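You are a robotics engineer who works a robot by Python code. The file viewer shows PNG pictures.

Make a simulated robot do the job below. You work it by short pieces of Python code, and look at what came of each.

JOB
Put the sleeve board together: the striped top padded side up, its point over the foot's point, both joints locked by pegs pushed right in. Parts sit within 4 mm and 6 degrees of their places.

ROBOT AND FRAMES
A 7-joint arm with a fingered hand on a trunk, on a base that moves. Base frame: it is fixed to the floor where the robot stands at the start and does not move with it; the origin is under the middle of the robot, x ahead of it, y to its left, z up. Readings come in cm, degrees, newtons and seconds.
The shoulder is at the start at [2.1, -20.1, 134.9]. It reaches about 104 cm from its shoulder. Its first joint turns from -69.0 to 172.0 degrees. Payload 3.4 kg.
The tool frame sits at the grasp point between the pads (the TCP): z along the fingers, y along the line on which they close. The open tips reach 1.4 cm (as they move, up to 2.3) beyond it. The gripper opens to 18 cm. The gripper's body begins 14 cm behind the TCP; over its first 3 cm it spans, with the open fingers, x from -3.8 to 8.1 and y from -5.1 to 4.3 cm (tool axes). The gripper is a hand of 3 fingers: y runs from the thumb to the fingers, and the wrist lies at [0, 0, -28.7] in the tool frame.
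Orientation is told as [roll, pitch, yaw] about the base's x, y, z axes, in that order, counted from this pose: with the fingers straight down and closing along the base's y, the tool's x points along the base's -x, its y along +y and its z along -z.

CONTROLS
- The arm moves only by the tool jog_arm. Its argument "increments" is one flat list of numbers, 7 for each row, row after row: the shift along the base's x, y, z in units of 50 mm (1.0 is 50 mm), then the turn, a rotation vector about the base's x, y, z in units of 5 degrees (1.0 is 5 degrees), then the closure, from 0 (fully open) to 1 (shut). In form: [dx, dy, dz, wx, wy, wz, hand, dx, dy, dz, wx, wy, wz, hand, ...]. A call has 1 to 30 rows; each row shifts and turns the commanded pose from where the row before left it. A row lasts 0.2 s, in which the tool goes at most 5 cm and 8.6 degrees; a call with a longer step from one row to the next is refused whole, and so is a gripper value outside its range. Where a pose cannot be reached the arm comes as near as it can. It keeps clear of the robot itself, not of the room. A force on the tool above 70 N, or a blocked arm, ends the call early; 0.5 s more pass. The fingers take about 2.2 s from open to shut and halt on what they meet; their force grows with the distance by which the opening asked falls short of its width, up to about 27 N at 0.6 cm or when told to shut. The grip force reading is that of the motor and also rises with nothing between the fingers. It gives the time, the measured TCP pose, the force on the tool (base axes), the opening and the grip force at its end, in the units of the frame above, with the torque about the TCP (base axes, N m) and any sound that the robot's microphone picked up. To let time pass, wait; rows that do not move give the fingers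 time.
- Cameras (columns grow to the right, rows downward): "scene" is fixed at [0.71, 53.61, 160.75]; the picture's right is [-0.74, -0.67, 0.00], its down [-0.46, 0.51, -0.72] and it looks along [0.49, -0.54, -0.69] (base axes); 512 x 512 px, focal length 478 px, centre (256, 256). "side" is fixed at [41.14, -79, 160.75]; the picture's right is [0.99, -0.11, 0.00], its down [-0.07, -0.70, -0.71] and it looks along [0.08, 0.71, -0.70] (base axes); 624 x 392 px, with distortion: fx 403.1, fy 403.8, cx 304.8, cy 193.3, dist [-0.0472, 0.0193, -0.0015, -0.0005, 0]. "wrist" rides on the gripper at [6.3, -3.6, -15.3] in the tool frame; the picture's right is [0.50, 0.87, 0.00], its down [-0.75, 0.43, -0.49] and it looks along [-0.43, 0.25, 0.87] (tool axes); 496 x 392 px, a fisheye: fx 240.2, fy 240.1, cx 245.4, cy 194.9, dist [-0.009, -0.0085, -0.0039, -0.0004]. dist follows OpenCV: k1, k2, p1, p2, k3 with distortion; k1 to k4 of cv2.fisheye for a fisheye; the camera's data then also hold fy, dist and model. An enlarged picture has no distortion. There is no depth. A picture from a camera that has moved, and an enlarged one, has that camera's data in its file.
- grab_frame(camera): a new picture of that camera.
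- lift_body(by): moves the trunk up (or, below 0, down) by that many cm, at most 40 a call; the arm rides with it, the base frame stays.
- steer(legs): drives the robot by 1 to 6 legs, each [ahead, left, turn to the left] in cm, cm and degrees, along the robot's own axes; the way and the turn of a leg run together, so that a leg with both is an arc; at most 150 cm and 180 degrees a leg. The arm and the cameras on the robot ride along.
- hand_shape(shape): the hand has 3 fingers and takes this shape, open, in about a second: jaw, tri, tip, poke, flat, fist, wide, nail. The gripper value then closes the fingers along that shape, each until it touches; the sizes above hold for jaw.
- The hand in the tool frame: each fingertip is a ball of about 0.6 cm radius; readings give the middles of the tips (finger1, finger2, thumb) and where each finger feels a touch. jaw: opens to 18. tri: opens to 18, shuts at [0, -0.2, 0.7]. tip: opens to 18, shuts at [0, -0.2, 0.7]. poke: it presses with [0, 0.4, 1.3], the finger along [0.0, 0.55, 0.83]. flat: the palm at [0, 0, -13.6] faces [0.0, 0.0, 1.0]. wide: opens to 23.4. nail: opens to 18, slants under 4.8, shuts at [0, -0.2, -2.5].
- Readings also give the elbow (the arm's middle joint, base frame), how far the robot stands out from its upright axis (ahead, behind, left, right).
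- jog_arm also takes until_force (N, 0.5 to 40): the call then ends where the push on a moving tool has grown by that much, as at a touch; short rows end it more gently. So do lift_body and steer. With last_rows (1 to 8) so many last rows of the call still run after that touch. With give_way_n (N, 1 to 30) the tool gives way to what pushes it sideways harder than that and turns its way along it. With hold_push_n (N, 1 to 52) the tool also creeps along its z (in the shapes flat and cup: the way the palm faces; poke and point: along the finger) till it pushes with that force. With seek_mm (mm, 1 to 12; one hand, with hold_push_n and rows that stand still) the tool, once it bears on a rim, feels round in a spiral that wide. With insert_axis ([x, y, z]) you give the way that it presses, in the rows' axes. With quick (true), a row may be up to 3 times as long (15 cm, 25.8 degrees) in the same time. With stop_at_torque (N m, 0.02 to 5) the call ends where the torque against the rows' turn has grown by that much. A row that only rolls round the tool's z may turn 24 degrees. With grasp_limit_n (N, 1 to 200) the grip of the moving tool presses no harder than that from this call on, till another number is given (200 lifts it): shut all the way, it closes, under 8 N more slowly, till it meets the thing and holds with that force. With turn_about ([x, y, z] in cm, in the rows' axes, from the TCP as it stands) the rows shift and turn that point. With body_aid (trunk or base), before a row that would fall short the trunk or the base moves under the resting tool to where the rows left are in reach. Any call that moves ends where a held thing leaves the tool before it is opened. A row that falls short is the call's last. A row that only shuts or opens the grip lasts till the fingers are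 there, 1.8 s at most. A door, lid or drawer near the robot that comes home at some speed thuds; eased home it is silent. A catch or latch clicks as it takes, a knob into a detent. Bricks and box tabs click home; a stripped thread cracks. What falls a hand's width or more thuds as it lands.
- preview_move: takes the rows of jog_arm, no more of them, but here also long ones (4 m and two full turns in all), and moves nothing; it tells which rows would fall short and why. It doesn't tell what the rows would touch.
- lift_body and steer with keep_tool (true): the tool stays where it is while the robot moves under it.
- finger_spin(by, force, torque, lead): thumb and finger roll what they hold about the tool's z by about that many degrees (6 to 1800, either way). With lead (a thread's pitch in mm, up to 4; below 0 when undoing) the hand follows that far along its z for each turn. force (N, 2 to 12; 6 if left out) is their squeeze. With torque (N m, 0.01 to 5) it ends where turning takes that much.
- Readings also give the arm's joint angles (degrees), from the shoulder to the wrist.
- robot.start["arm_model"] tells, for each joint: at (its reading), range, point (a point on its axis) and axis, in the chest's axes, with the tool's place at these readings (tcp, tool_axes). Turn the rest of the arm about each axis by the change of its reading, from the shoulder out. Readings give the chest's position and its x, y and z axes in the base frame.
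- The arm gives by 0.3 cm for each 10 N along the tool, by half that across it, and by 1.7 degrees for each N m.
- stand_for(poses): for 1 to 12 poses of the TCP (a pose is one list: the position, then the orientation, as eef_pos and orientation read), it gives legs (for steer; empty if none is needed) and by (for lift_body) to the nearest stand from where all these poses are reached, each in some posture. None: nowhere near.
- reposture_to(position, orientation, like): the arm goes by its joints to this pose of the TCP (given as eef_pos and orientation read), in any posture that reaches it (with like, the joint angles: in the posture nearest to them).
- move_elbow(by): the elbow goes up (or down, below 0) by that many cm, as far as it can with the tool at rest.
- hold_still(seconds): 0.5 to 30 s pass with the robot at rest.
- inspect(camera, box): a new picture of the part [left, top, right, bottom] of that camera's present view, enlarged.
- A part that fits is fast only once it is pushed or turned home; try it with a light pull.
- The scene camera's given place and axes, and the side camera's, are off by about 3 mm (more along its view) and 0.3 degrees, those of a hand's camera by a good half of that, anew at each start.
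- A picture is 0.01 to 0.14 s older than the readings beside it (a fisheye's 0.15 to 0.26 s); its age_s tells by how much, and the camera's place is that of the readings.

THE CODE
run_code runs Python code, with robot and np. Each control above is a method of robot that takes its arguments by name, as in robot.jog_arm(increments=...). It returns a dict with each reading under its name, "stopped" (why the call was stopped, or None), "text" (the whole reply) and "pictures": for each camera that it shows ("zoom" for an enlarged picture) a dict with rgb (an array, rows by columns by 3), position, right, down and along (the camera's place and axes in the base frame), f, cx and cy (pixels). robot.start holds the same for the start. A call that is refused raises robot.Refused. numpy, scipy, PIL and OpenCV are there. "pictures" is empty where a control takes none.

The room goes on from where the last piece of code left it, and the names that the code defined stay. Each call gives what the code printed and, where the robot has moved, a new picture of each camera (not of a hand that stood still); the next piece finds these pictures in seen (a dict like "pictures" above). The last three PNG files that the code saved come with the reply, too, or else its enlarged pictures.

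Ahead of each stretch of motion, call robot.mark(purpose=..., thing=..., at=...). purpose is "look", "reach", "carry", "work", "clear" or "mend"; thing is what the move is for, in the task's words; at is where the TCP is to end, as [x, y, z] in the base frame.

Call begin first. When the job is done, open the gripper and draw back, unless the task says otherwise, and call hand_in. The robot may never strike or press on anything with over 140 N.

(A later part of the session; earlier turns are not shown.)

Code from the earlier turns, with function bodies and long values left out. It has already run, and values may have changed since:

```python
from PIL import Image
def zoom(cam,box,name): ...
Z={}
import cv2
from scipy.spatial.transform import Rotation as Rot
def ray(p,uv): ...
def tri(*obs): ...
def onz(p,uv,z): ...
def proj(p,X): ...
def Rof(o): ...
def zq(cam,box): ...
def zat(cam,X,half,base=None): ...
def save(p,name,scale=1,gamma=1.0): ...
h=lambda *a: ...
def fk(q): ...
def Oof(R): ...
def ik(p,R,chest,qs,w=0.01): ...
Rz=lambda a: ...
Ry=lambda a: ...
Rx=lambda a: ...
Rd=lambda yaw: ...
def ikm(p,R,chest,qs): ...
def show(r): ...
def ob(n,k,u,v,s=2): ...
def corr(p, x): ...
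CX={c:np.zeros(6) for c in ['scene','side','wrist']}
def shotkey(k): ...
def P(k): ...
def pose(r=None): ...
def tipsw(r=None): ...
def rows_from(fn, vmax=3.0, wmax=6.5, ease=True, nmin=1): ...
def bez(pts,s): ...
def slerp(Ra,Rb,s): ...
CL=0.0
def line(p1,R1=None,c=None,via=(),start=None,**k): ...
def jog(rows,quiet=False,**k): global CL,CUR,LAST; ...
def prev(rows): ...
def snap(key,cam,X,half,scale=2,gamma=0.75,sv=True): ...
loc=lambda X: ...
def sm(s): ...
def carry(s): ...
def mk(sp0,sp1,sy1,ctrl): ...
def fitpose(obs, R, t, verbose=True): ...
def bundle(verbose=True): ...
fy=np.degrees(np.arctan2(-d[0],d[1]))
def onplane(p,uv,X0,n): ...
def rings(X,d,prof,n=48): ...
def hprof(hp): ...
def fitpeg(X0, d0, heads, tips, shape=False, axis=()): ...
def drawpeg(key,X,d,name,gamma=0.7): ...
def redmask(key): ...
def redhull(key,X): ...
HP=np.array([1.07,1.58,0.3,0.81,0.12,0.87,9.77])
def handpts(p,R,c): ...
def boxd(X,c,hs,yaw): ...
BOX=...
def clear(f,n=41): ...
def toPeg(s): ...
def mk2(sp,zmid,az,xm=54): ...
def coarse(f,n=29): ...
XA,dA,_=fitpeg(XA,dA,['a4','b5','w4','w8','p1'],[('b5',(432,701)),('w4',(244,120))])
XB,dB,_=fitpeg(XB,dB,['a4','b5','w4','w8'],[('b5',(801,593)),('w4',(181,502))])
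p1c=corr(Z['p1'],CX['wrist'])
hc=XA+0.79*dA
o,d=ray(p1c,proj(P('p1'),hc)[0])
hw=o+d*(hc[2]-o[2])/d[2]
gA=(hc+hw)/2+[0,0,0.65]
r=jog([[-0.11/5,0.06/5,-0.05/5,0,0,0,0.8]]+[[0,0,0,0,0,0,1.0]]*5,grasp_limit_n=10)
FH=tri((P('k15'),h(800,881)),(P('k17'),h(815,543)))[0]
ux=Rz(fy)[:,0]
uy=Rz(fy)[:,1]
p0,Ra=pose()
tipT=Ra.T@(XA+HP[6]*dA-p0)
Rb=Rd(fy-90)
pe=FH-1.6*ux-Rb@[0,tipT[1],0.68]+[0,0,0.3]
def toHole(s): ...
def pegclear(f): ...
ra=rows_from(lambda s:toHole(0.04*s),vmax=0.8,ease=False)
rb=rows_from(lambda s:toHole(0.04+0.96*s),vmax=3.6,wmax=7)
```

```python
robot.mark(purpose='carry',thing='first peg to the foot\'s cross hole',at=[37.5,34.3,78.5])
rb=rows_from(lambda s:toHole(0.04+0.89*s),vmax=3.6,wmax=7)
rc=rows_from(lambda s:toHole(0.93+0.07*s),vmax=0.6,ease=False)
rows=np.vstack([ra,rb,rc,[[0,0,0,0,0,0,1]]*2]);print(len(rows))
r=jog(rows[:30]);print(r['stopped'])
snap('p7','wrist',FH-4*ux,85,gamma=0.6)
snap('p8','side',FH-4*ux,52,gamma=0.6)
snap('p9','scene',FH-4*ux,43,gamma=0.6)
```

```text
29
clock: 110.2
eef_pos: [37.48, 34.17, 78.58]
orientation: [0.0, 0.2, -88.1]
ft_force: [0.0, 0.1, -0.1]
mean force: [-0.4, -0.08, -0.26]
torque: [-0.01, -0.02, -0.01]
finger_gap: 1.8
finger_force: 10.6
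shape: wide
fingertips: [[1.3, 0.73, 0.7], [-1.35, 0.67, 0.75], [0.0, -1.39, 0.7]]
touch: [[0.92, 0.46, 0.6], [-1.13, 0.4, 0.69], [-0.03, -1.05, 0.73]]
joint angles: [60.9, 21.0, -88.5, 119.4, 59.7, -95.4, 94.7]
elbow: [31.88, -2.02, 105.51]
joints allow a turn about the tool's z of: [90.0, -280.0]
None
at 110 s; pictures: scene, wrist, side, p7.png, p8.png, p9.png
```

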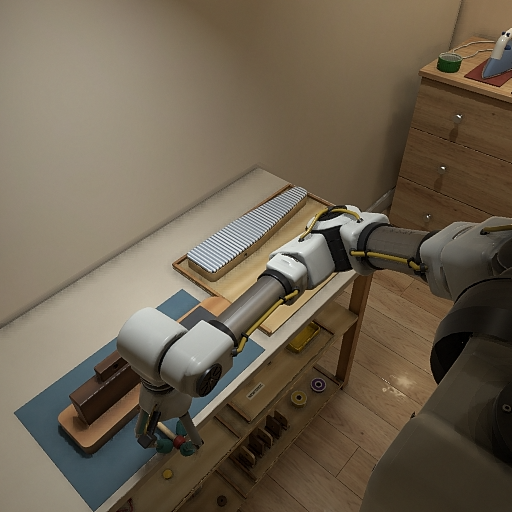

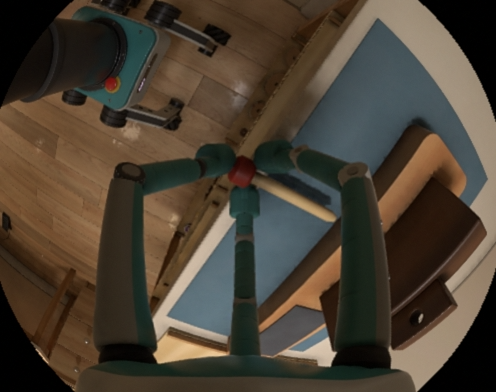

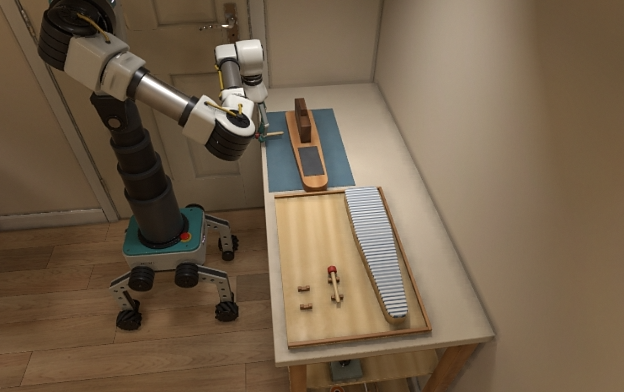

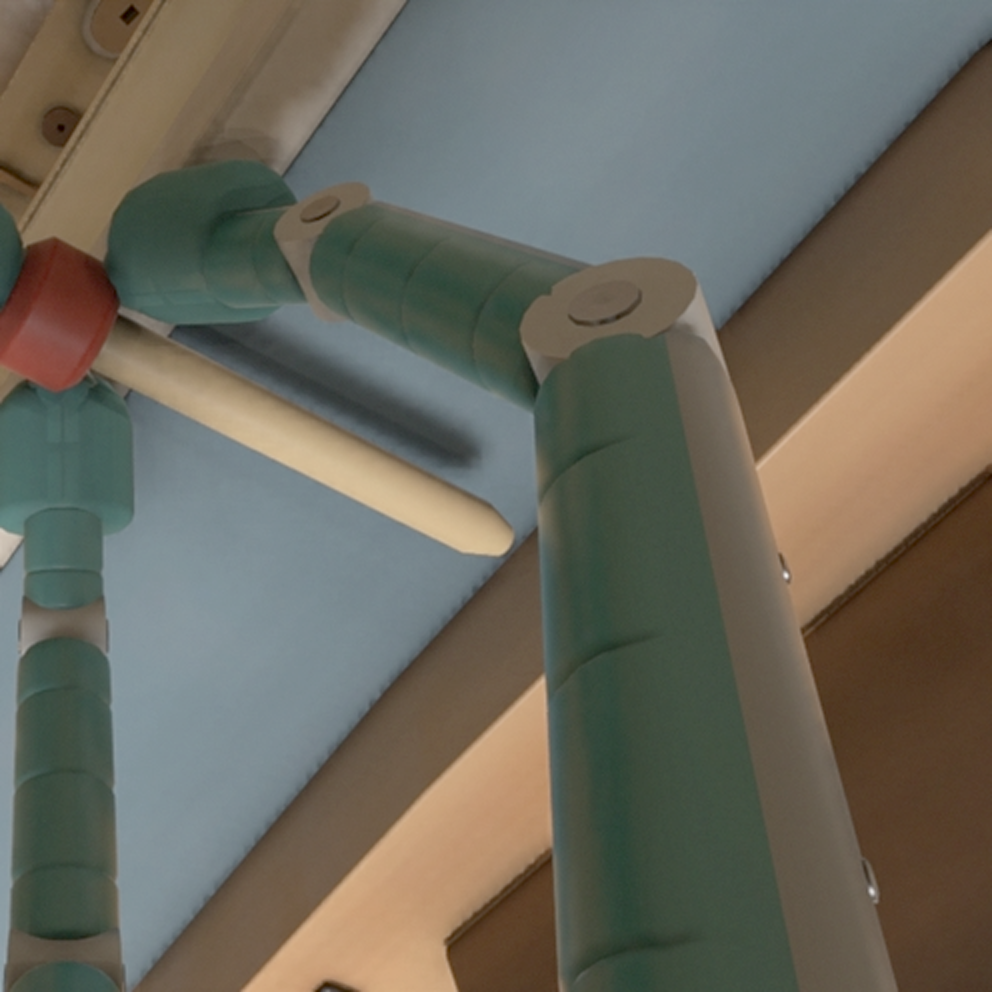

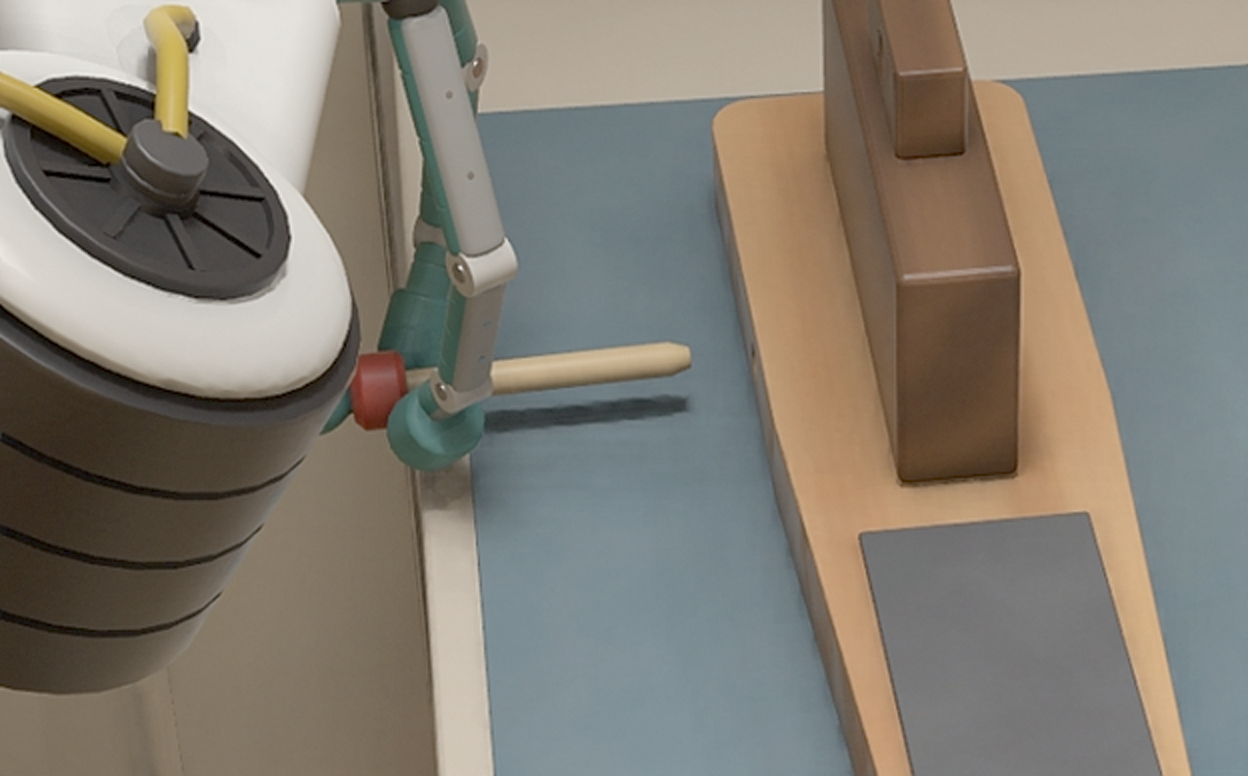

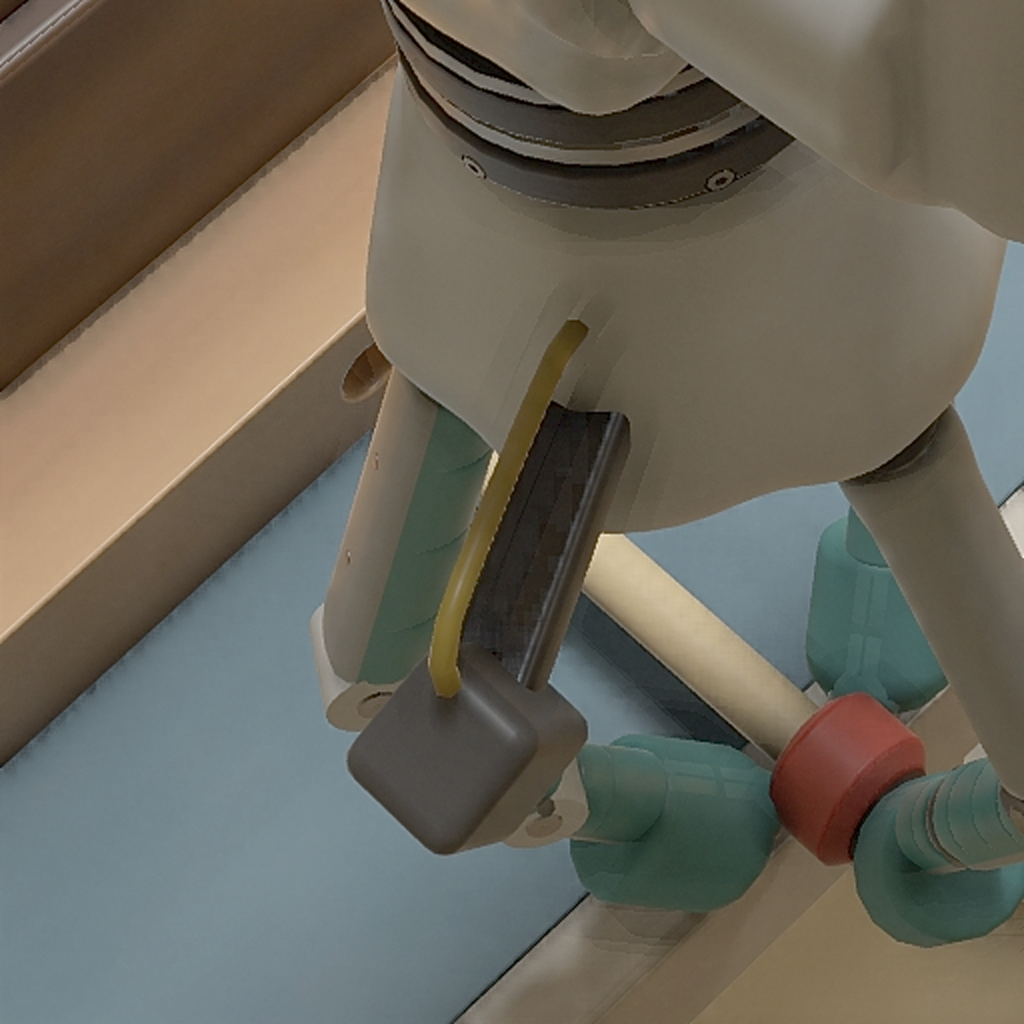

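```python
def shaftline(key,X,d,s0,s1,n=12,rad=0.47):
    # middle line of the shaft from its two edges
    p=P(key);im=cv2.GaussianBlur(Z[key]['rgb'].astype(np.float32),(0,0),0.8)
    from scipy.ndimage import map_coordinates
    a,b=proj(p,[X+s0*d,X+s1*d]);t=(b-a)/np.linalg.norm(b-a);nn=np.array([-t[1],t[0]]);out=[]
    for s in np.linspace(s0,s1,n):
        C=X+s*d;c=proj(p,C)[0];w=(proj(p,rings(X,d,[(s,rad)])[0])-c)@nn
        o=np.arange(-2.2*w.max(),2.2*w.max(),0.25);uv=c+o[:,None]*nn-0.5
        v=map_coordinates(im[...,0]-im[...,2],[uv[:,1],uv[:,0]],order=1);g=np.gradient(v)
        i=np.argmax(g*(o<0));j=np.argmin(g*(o>0))
        out.append((key,tuple(2*(c+nn*((o[i]+o[j])/2-(w.max()+w.min())/2))),(o[j]-o[i])/(w.max()-w.min())))
    print(key,'width ratio',np.round([o[2] for o in out],2))
    return [o[:2] for o in out if 0.8<o[2]<1.25]
pt,Rt=pose()
X0=pt+Rt@[0,-0.75,0.68];d0=Rt[:,1]
X1,d1,_=fitpeg(X0,d0,[],[('p7',(506,545)),('p8',(690,357))],axis=[('p9',(604,562)),('p9',(795,730)),('p8',(500,377)),('p8',(660,360)),('p7',(200,392)),('p7',(450,517))])
ax=shaftline('p7',X1,d1,3.5,8.7,6)+shaftline('p8',X1,d1,4.8,8.7,6)+shaftline('p9',X1,d1,3,5.5,6)
X1,d1,_=fitpeg(X1,d1,[],[('p7',(506,545)),('p8',(690,357))],axis=ax)
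tipw=X1+HP[6]*d1
print('tip rel hole',Rz(fy).T@(tipw-FH),'back rel hole',Rz(fy).T@(X1-FH),'in tool',Rt.T@(X1-pt),Rt.T@(tipw-pt))
print('hole in p8,p9',proj(P('p8'),FH)*2,proj(P('p9'),FH)*2)
drawpeg('p9',X1,d1,'o1');drawpeg('p7',X1,d1,'o2')
```

```text
back [36.54 34.1  77.94] yaw,pitch [1.98 1.9 ] tip [46.3  34.43 78.26] rms 2.23 
p7 width ratio [1.05 1.05 1.05 1.04 1.04 1.04]
p8 width ratio [1.03 0.98 1.05 0.99 1.03 0.97]
p9 width ratio [1.06 1.07 1.06 1.06 1.05 1.05]
back [36.54 34.2  77.86] yaw,pitch [1.28 2.37] tip [46.29 34.42 78.26] rms 2.09 
tip rel hole [-1.87 -0.21  0.71] back rel hole [-11.63  -0.09   0.3 ] in tool [ 0.06 -0.94  0.72] [-0.05  8.82  0.32]
hole in p8,p9 [[757.19 366.51]] [[371.41 368.36]]
at 110 s; pictures: o1.png, o2.png
```

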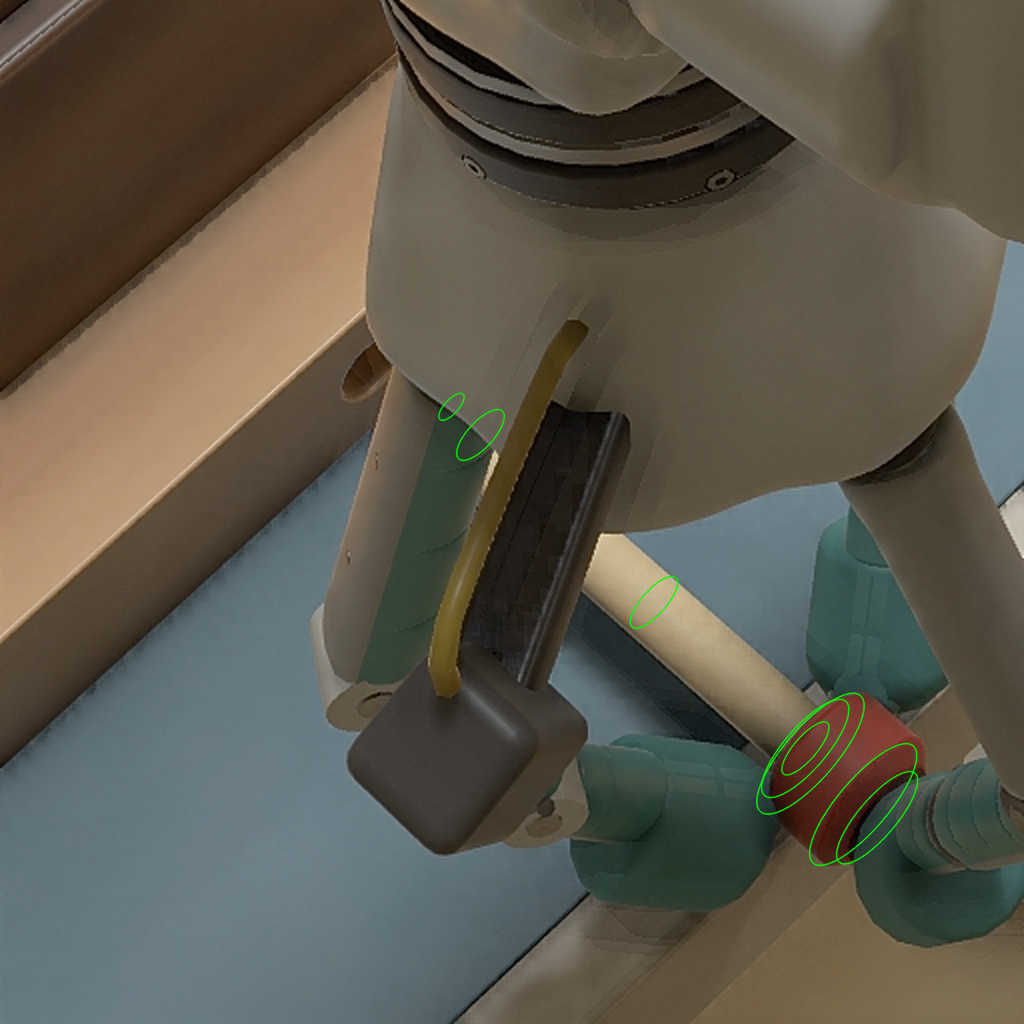

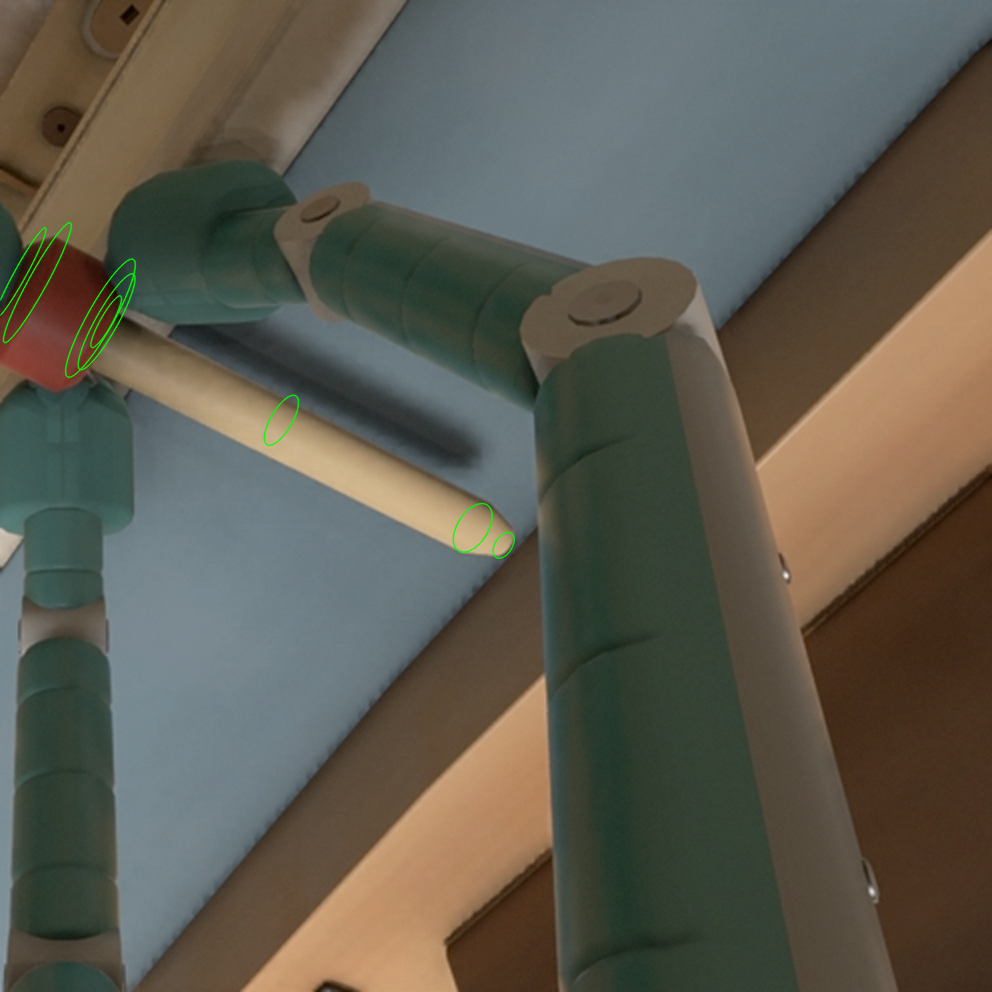

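```python
ax=shaftline('p8',X1,d1,4.8,8.7,8)+shaftline('p9',X1,d1,2.8,5.7,8)
X2,d2,_=fitpeg(X1,d1,[],[('p8',(690,357))],axis=ax)
t2=X2+HP[6]*d2
print('tip rel hole',Rz(fy).T@(t2-FH),'back rel hole',Rz(fy).T@(X2-FH),'in tool',Rt.T@(X2-pt),Rt.T@(t2-pt))
def overlay(key,curves,name,crop=None,sc=2,gamma=0.6):
    im=Z[key]['rgb'];im=cv2.resize((255*(im/255.)**gamma).astype(np.uint8),None,fx=sc,fy=sc,interpolation=cv2.INTER_CUBIC)
    raw=im.copy()
    for rg in curves: cv2.polylines(im,[np.round(proj(P(key),rg)*sc*16).astype(np.int32)-8],True,(0,255,0),1,cv2.LINE_AA,4)
    if crop is not None:
        u,v=(proj(P(key),crop[0])[0]*sc).astype(int);w=crop[1]
        sl=(slice(max(0,v-w),v+w),slice(max(0,u-w),u+w));im=np.hstack([raw[sl],im[sl]])
    Image.fromarray(im).save(name+'.png')
overlay('p8',rings(FH,ux,[(0,0.58)])+rings(X2,d2,[(9.77,0.25),(9.0,0.49)]),'o1',crop=(FH-ux,280),sc=6)
overlay('p2',rings(FH,ux,[(0,0.58)]),'o2',crop=(FH,200),sc=6)
```

```text
p8 width ratio [1.03 1.03 1.06 1.05 1.03 1.03 1.03 0.96]
p9 width ratio [1.06 1.07 1.07 1.06 1.05 1.05 1.05 1.05]
back [36.46 34.09 77.89] yaw,pitch [3.02 1.25] tip [46.21 34.6  78.11] rms 0.11 
tip rel hole [-1.95 -0.02  0.55] back rel hole [-11.71  -0.2    0.33] in tool [-0.05 -1.03  0.69] [0.14 8.74 0.47]
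at 110 s; pictures: o1.png, o2.png
```

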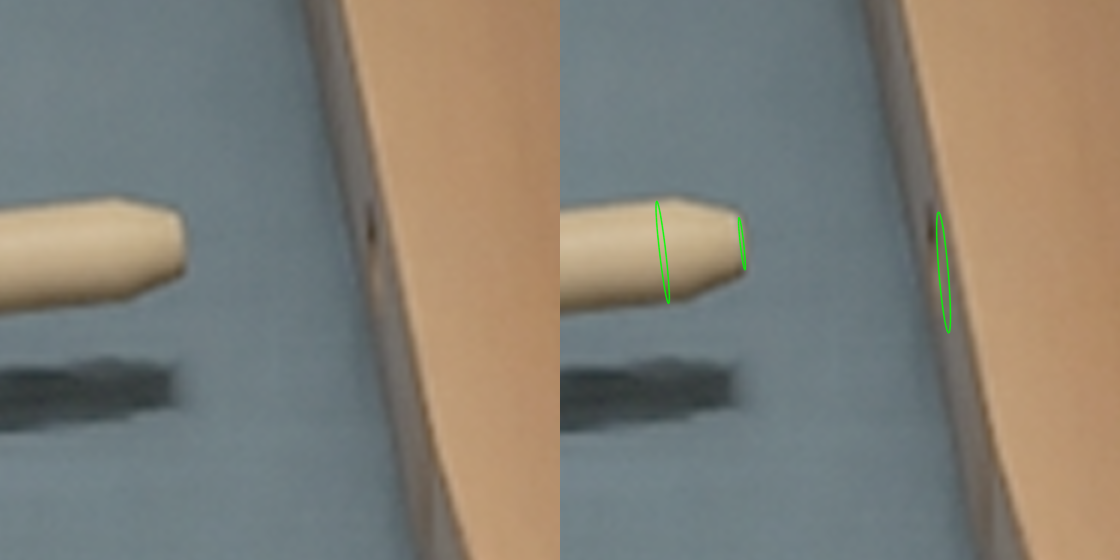

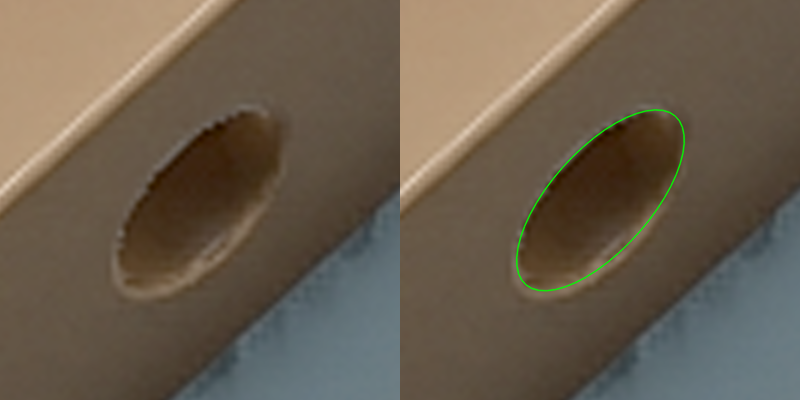

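```python
FH=np.array([48.08,34.73,77.68])
tipw=0.75*t2+0.25*(X1+HP[6]*d1);tipT=Rt.T@(tipw-pt);print(tipT)
R1=Rot.from_rotvec(1.5*uy+[0,0,-0.4],degrees=True).as_matrix()@Rt
p1=FH-0.7*ux-R1@tipT;print(p1)
robot.mark(purpose='work',thing='first peg: push it into the lower joint',at=[45.6,34.6,78.4])
rows=np.vstack([line(p1,R1,vmax=0.35,wmax=0.5,ease=False),[np.r_[ux*0.3/5,0,0,0,1]]*8,[[0,0,0,0,0,0,1]]*2])
r=jog(rows,until_force=3);print(r['stopped'])
snap('p10','side',FH-4*ux,52,gamma=0.6);snap('p11','wrist',FH-3*ux,70,gamma=0.6)
```

```text
[0.1  8.76 0.44]
[38.64 34.38 78.34]
clock: 113.3
eef_pos: [40.97, 34.58, 78.32]
orientation: [-1.5, 0.1, -88.4]
ft_force: [0.9, 0.4, -0.2]
mean force: [-0.01, 0.19, -0.08]
torque: [0.02, -0.01, -0.02]
finger_gap: 1.81
finger_force: 10.1
shape: wide
fingertips: [[1.29, 0.56, 0.67], [-1.28, 0.67, 0.57], [0.0, -1.39, 0.7]]
touch: [[1.0, 0.38, 0.64], [-1.01, 0.41, 0.61], [-0.04, -1.09, 0.68]]
joint angles: [62.1, 19.4, -86.6, 112.1, 62.7, -94.2, 89.4]
elbow: [32.2, -0.89, 106.44]
joints allow a turn about the tool's z of: [100.0, -270.0]
None
at 113 s; pictures: scene, wrist, side, p10.png, p11.png
```

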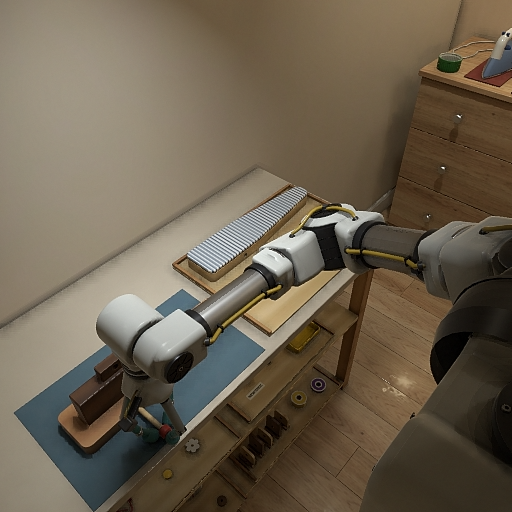

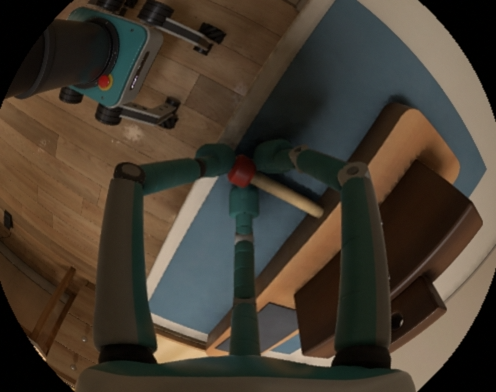

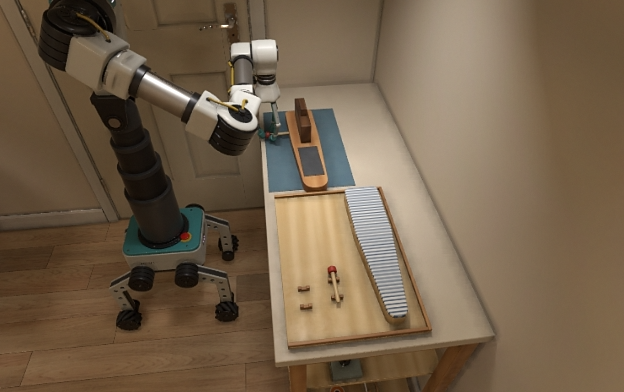

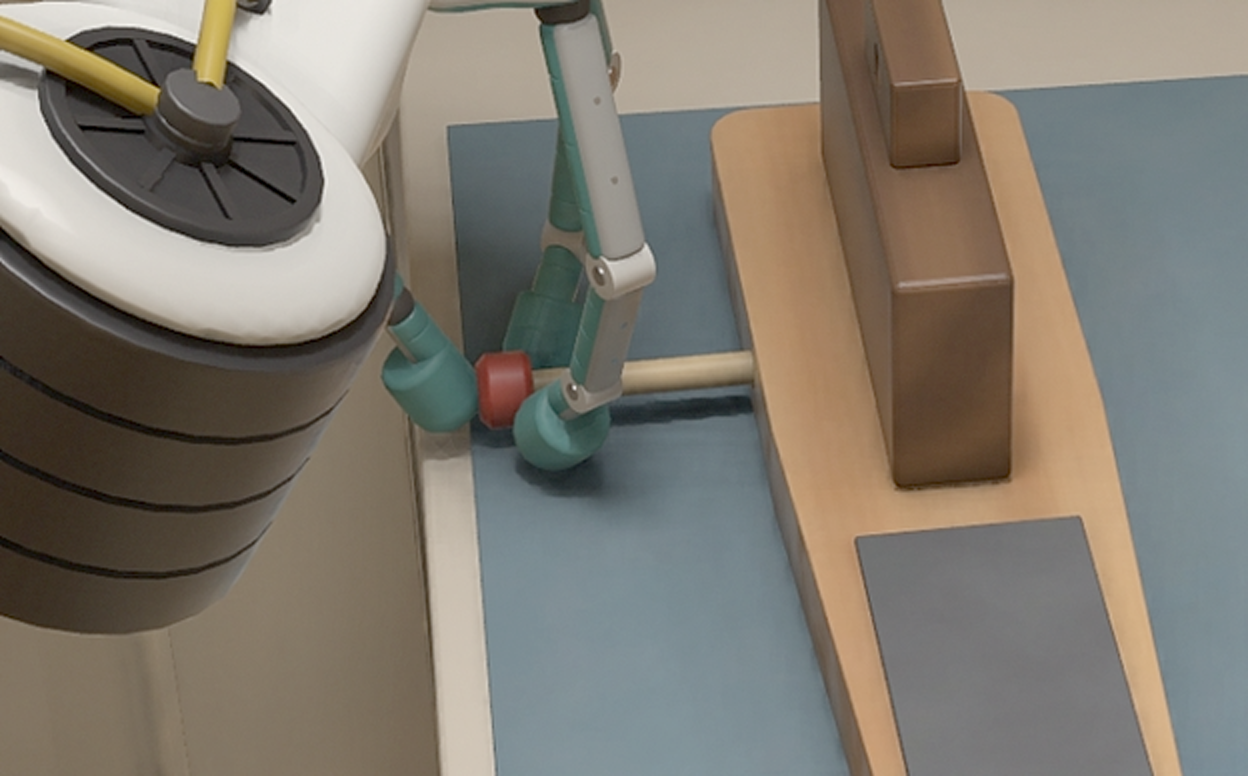

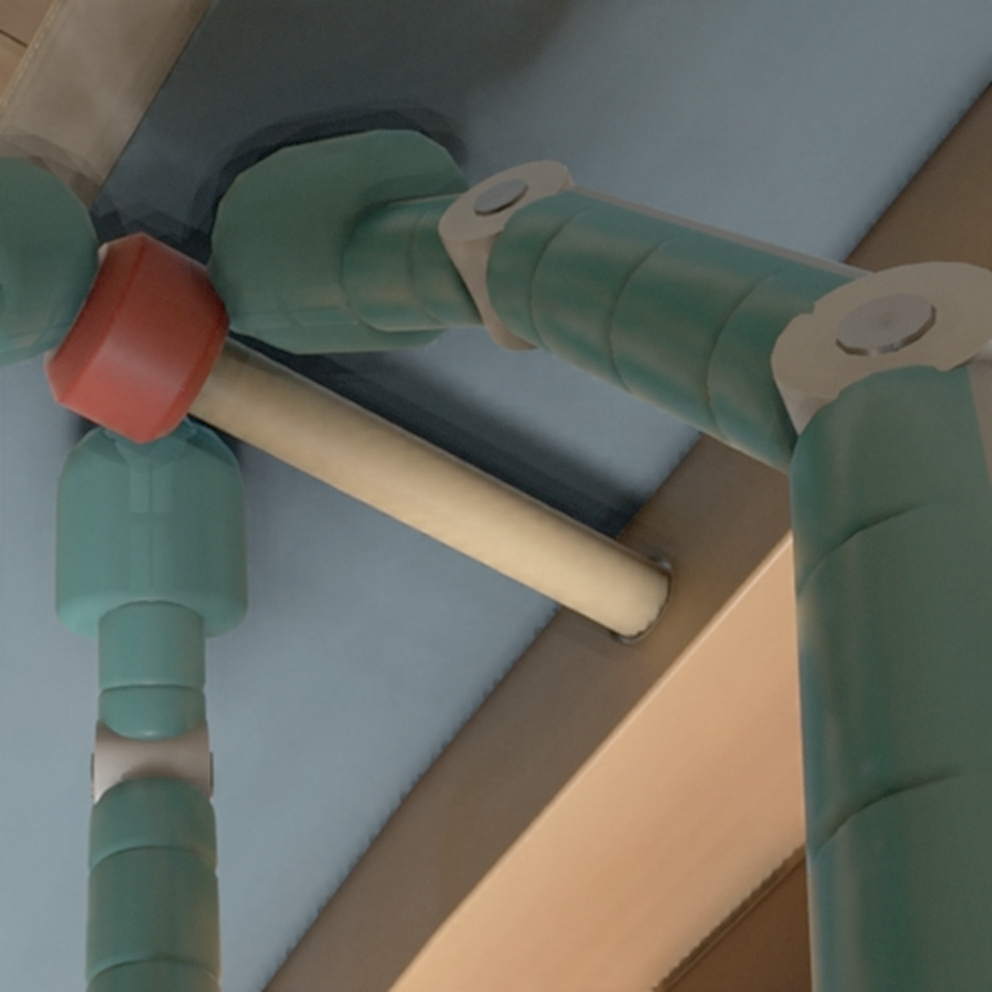

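```python
r=jog([np.r_[ux*0.42/5,0,0,0,1]]*12+[[0,0,0,0,0,0,1]]*3,until_force=5);print(r['stopped'])
snap('p12','side',FH-1*ux,52,gamma=0.6);snap('p13','wrist',FH-1*ux,70,gamma=0.6)
```

```text
clock: 116.7
eef_pos: [46.02, 34.76, 78.25]
orientation: [-1.4, 0.1, -88.3]
ft_force: [-2.9, -0.5, -0.5]
mean force: [-1.74, -0.35, -0.17]
torque: [0.02, 0.0, 0.06]
finger_gap: 1.82
finger_force: 10.1
shape: wide
fingertips: [[1.29, 0.54, 0.65], [-1.33, 0.67, 0.69], [0.02, -1.5, 0.75]]
touch: [[1.4, 0.59, 0.29], [-1.16, 0.35, 0.62], [0.07, -1.07, 0.75]]
joint angles: [64.5, 17.3, -85.7, 103.4, 64.8, -92.1, 83.0]
elbow: [33.7, 0.56, 107.48]
joints allow a turn about the tool's z of: [110.0, -260.0]
None
at 117 s; pictures: scene, wrist, side, p12.png, p13.png
```

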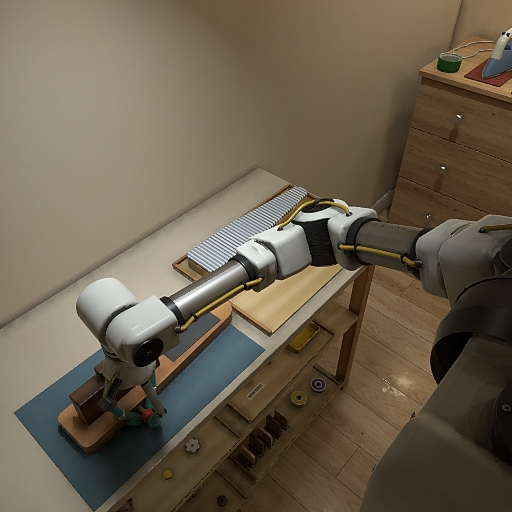

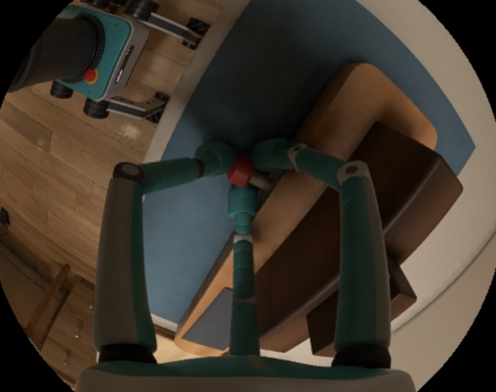

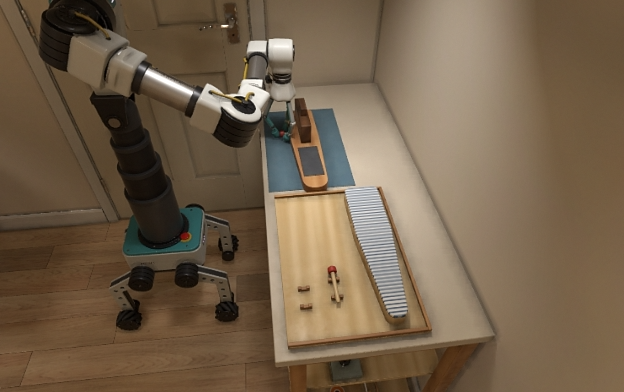

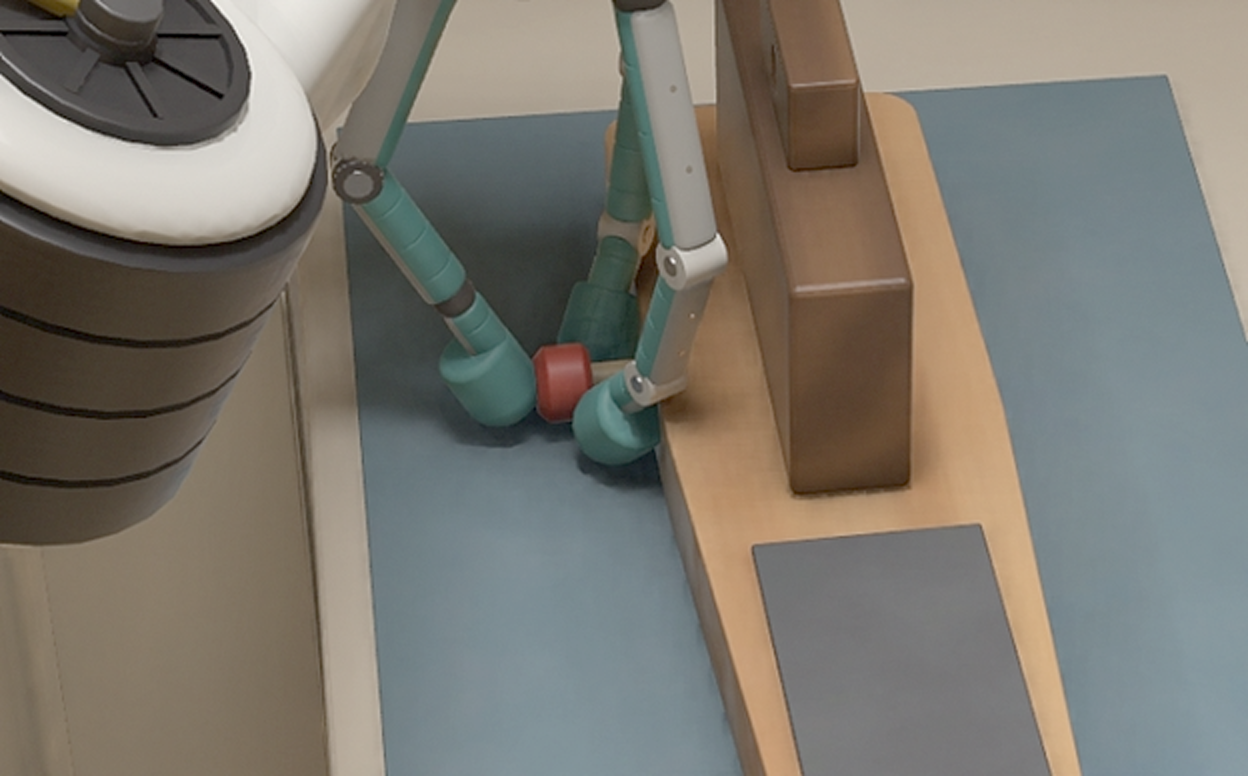

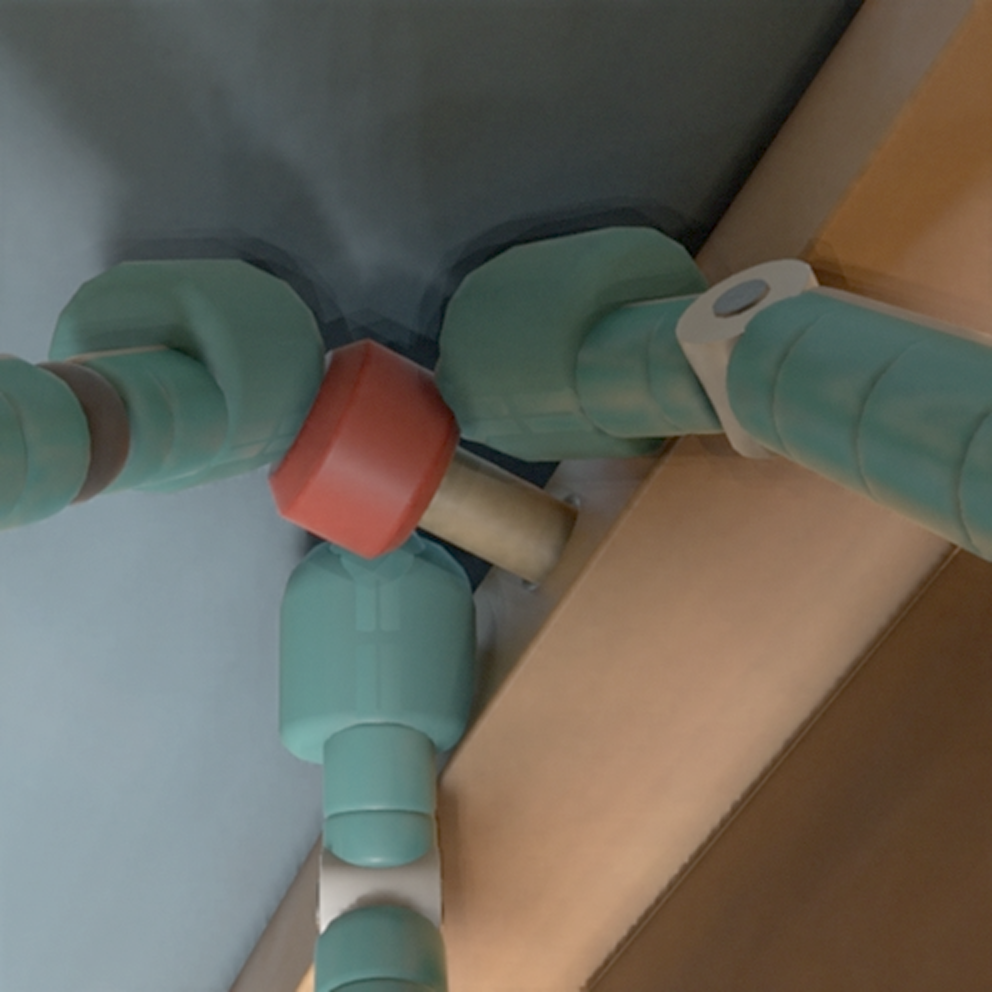

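```python
B=lambda d,c,dz=0:np.r_[(ux*d+[0,0,dz])/5,0,0,0,c]
rows=[B(-0.25,1),B(-0.3,1),B(0,0.83),B(-0.5,0.83),B(-0.9,0.83),B(-0.9,0.83),B(-0.6,0.83),B(-0.2,0.83)]
r=jog(rows);print(r['stopped'],tipsw())
snap('p14','wrist',FH-3*ux,70,gamma=0.6)
```

```text
clock: 119.8
eef_pos: [42.43, 34.48, 78.25]
orientation: [-1.4, 0.1, -88.4]
ft_force: [-0.8, -0.2, 0.4]
torque: [0.0, -0.02, -0.03]
finger_gap: 3.88
finger_force: 0.1
shape: wide
fingertips: [[2.29, 1.31, 0.7], [-2.33, 1.2, 0.65], [0.01, -2.64, 0.68]]
joint angles: [62.8, 19.0, -86.3, 109.8, 63.3, -93.6, 87.6]
elbow: [32.88, -0.53, 106.71]
joints allow a turn about the tool's z of: [100.0, -270.0]
None [[43.66 36.81 77.52]
 [43.68 32.19 77.57]
 [39.77 34.42 77.63]]
at 120 s; pictures: scene, wrist, side, p14.png
```

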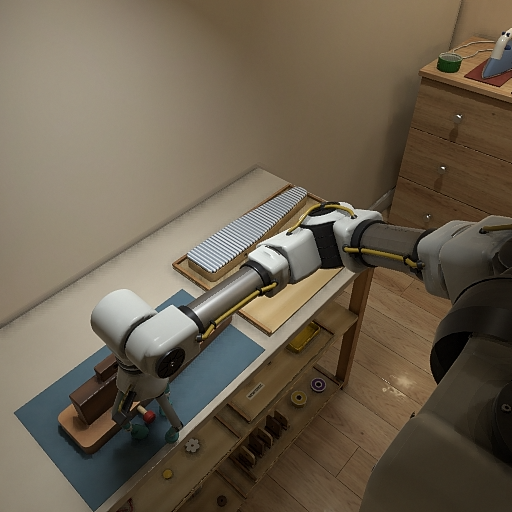

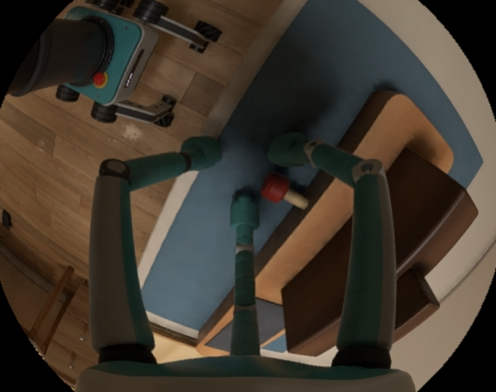

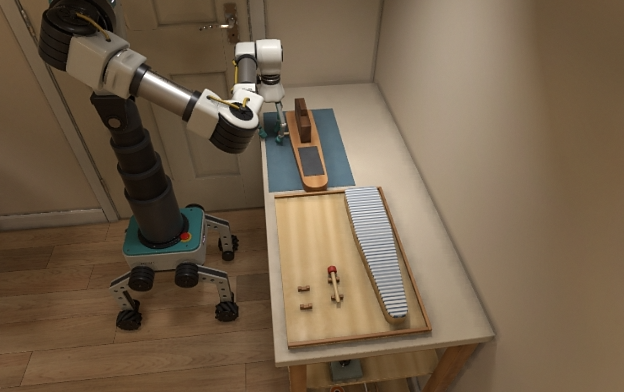

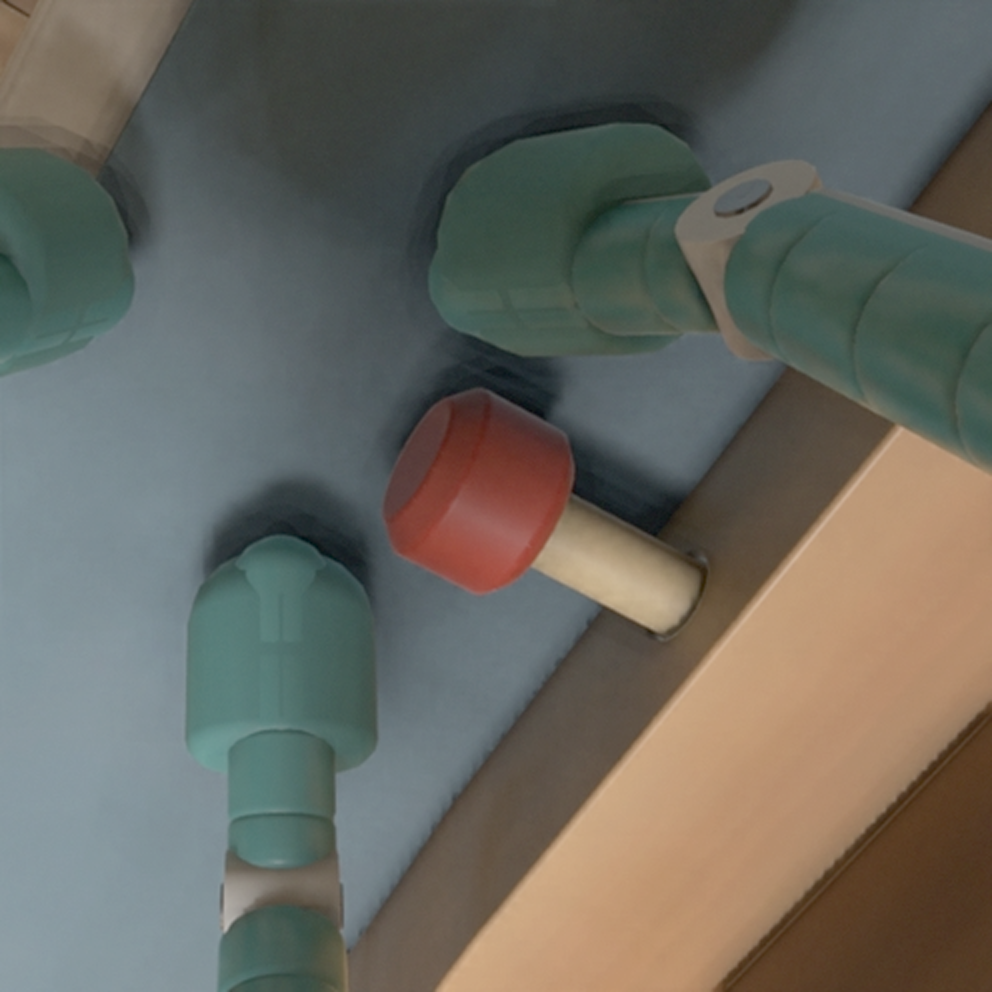

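```python
r=jog([B(0,1.0)]+[B(0.35,1.0,0.015)]*7+[B(0.2,1.0)]*7,until_force=5);print(r['stopped'],tipsw())
snap('p15','wrist',FH-1*ux,60,gamma=0.6);snap('p16','side',FH-1*ux,52,gamma=0.6)
```

```text
clock: 124.4
eef_pos: [45.65, 34.56, 78.4]
orientation: [-1.4, 0.1, -88.4]
ft_force: [-0.9, 1.1, 0.4]
torque: [-0.03, 0.02, 0.0]
finger_gap: 0.0
finger_force: 10.4
shape: wide
fingertips: [[0.47, 0.23, 0.65], [-0.42, 0.35, 0.83], [-0.03, -0.35, 0.66]]
joint angles: [63.9, 17.5, -85.2, 104.2, 64.4, -92.8, 83.4]
elbow: [33.28, 0.42, 107.48]
joints allow a turn about the tool's z of: [100.0, -260.0]
stopped in row 15: the force on the tool changed by as much as was asked; the commanded pose now lies on the row's line, as far along as the tool got
stopped in row 15: the force on the tool changed by as much as was asked; the commanded pose now lies on the row's line, as far along as the tool got [[45.85 35.04 77.75]
 [45.99 34.15 77.56]
 [45.28 34.52 77.75]]
at 124 s; pictures: scene, wrist, side, p15.png, p16.png
```

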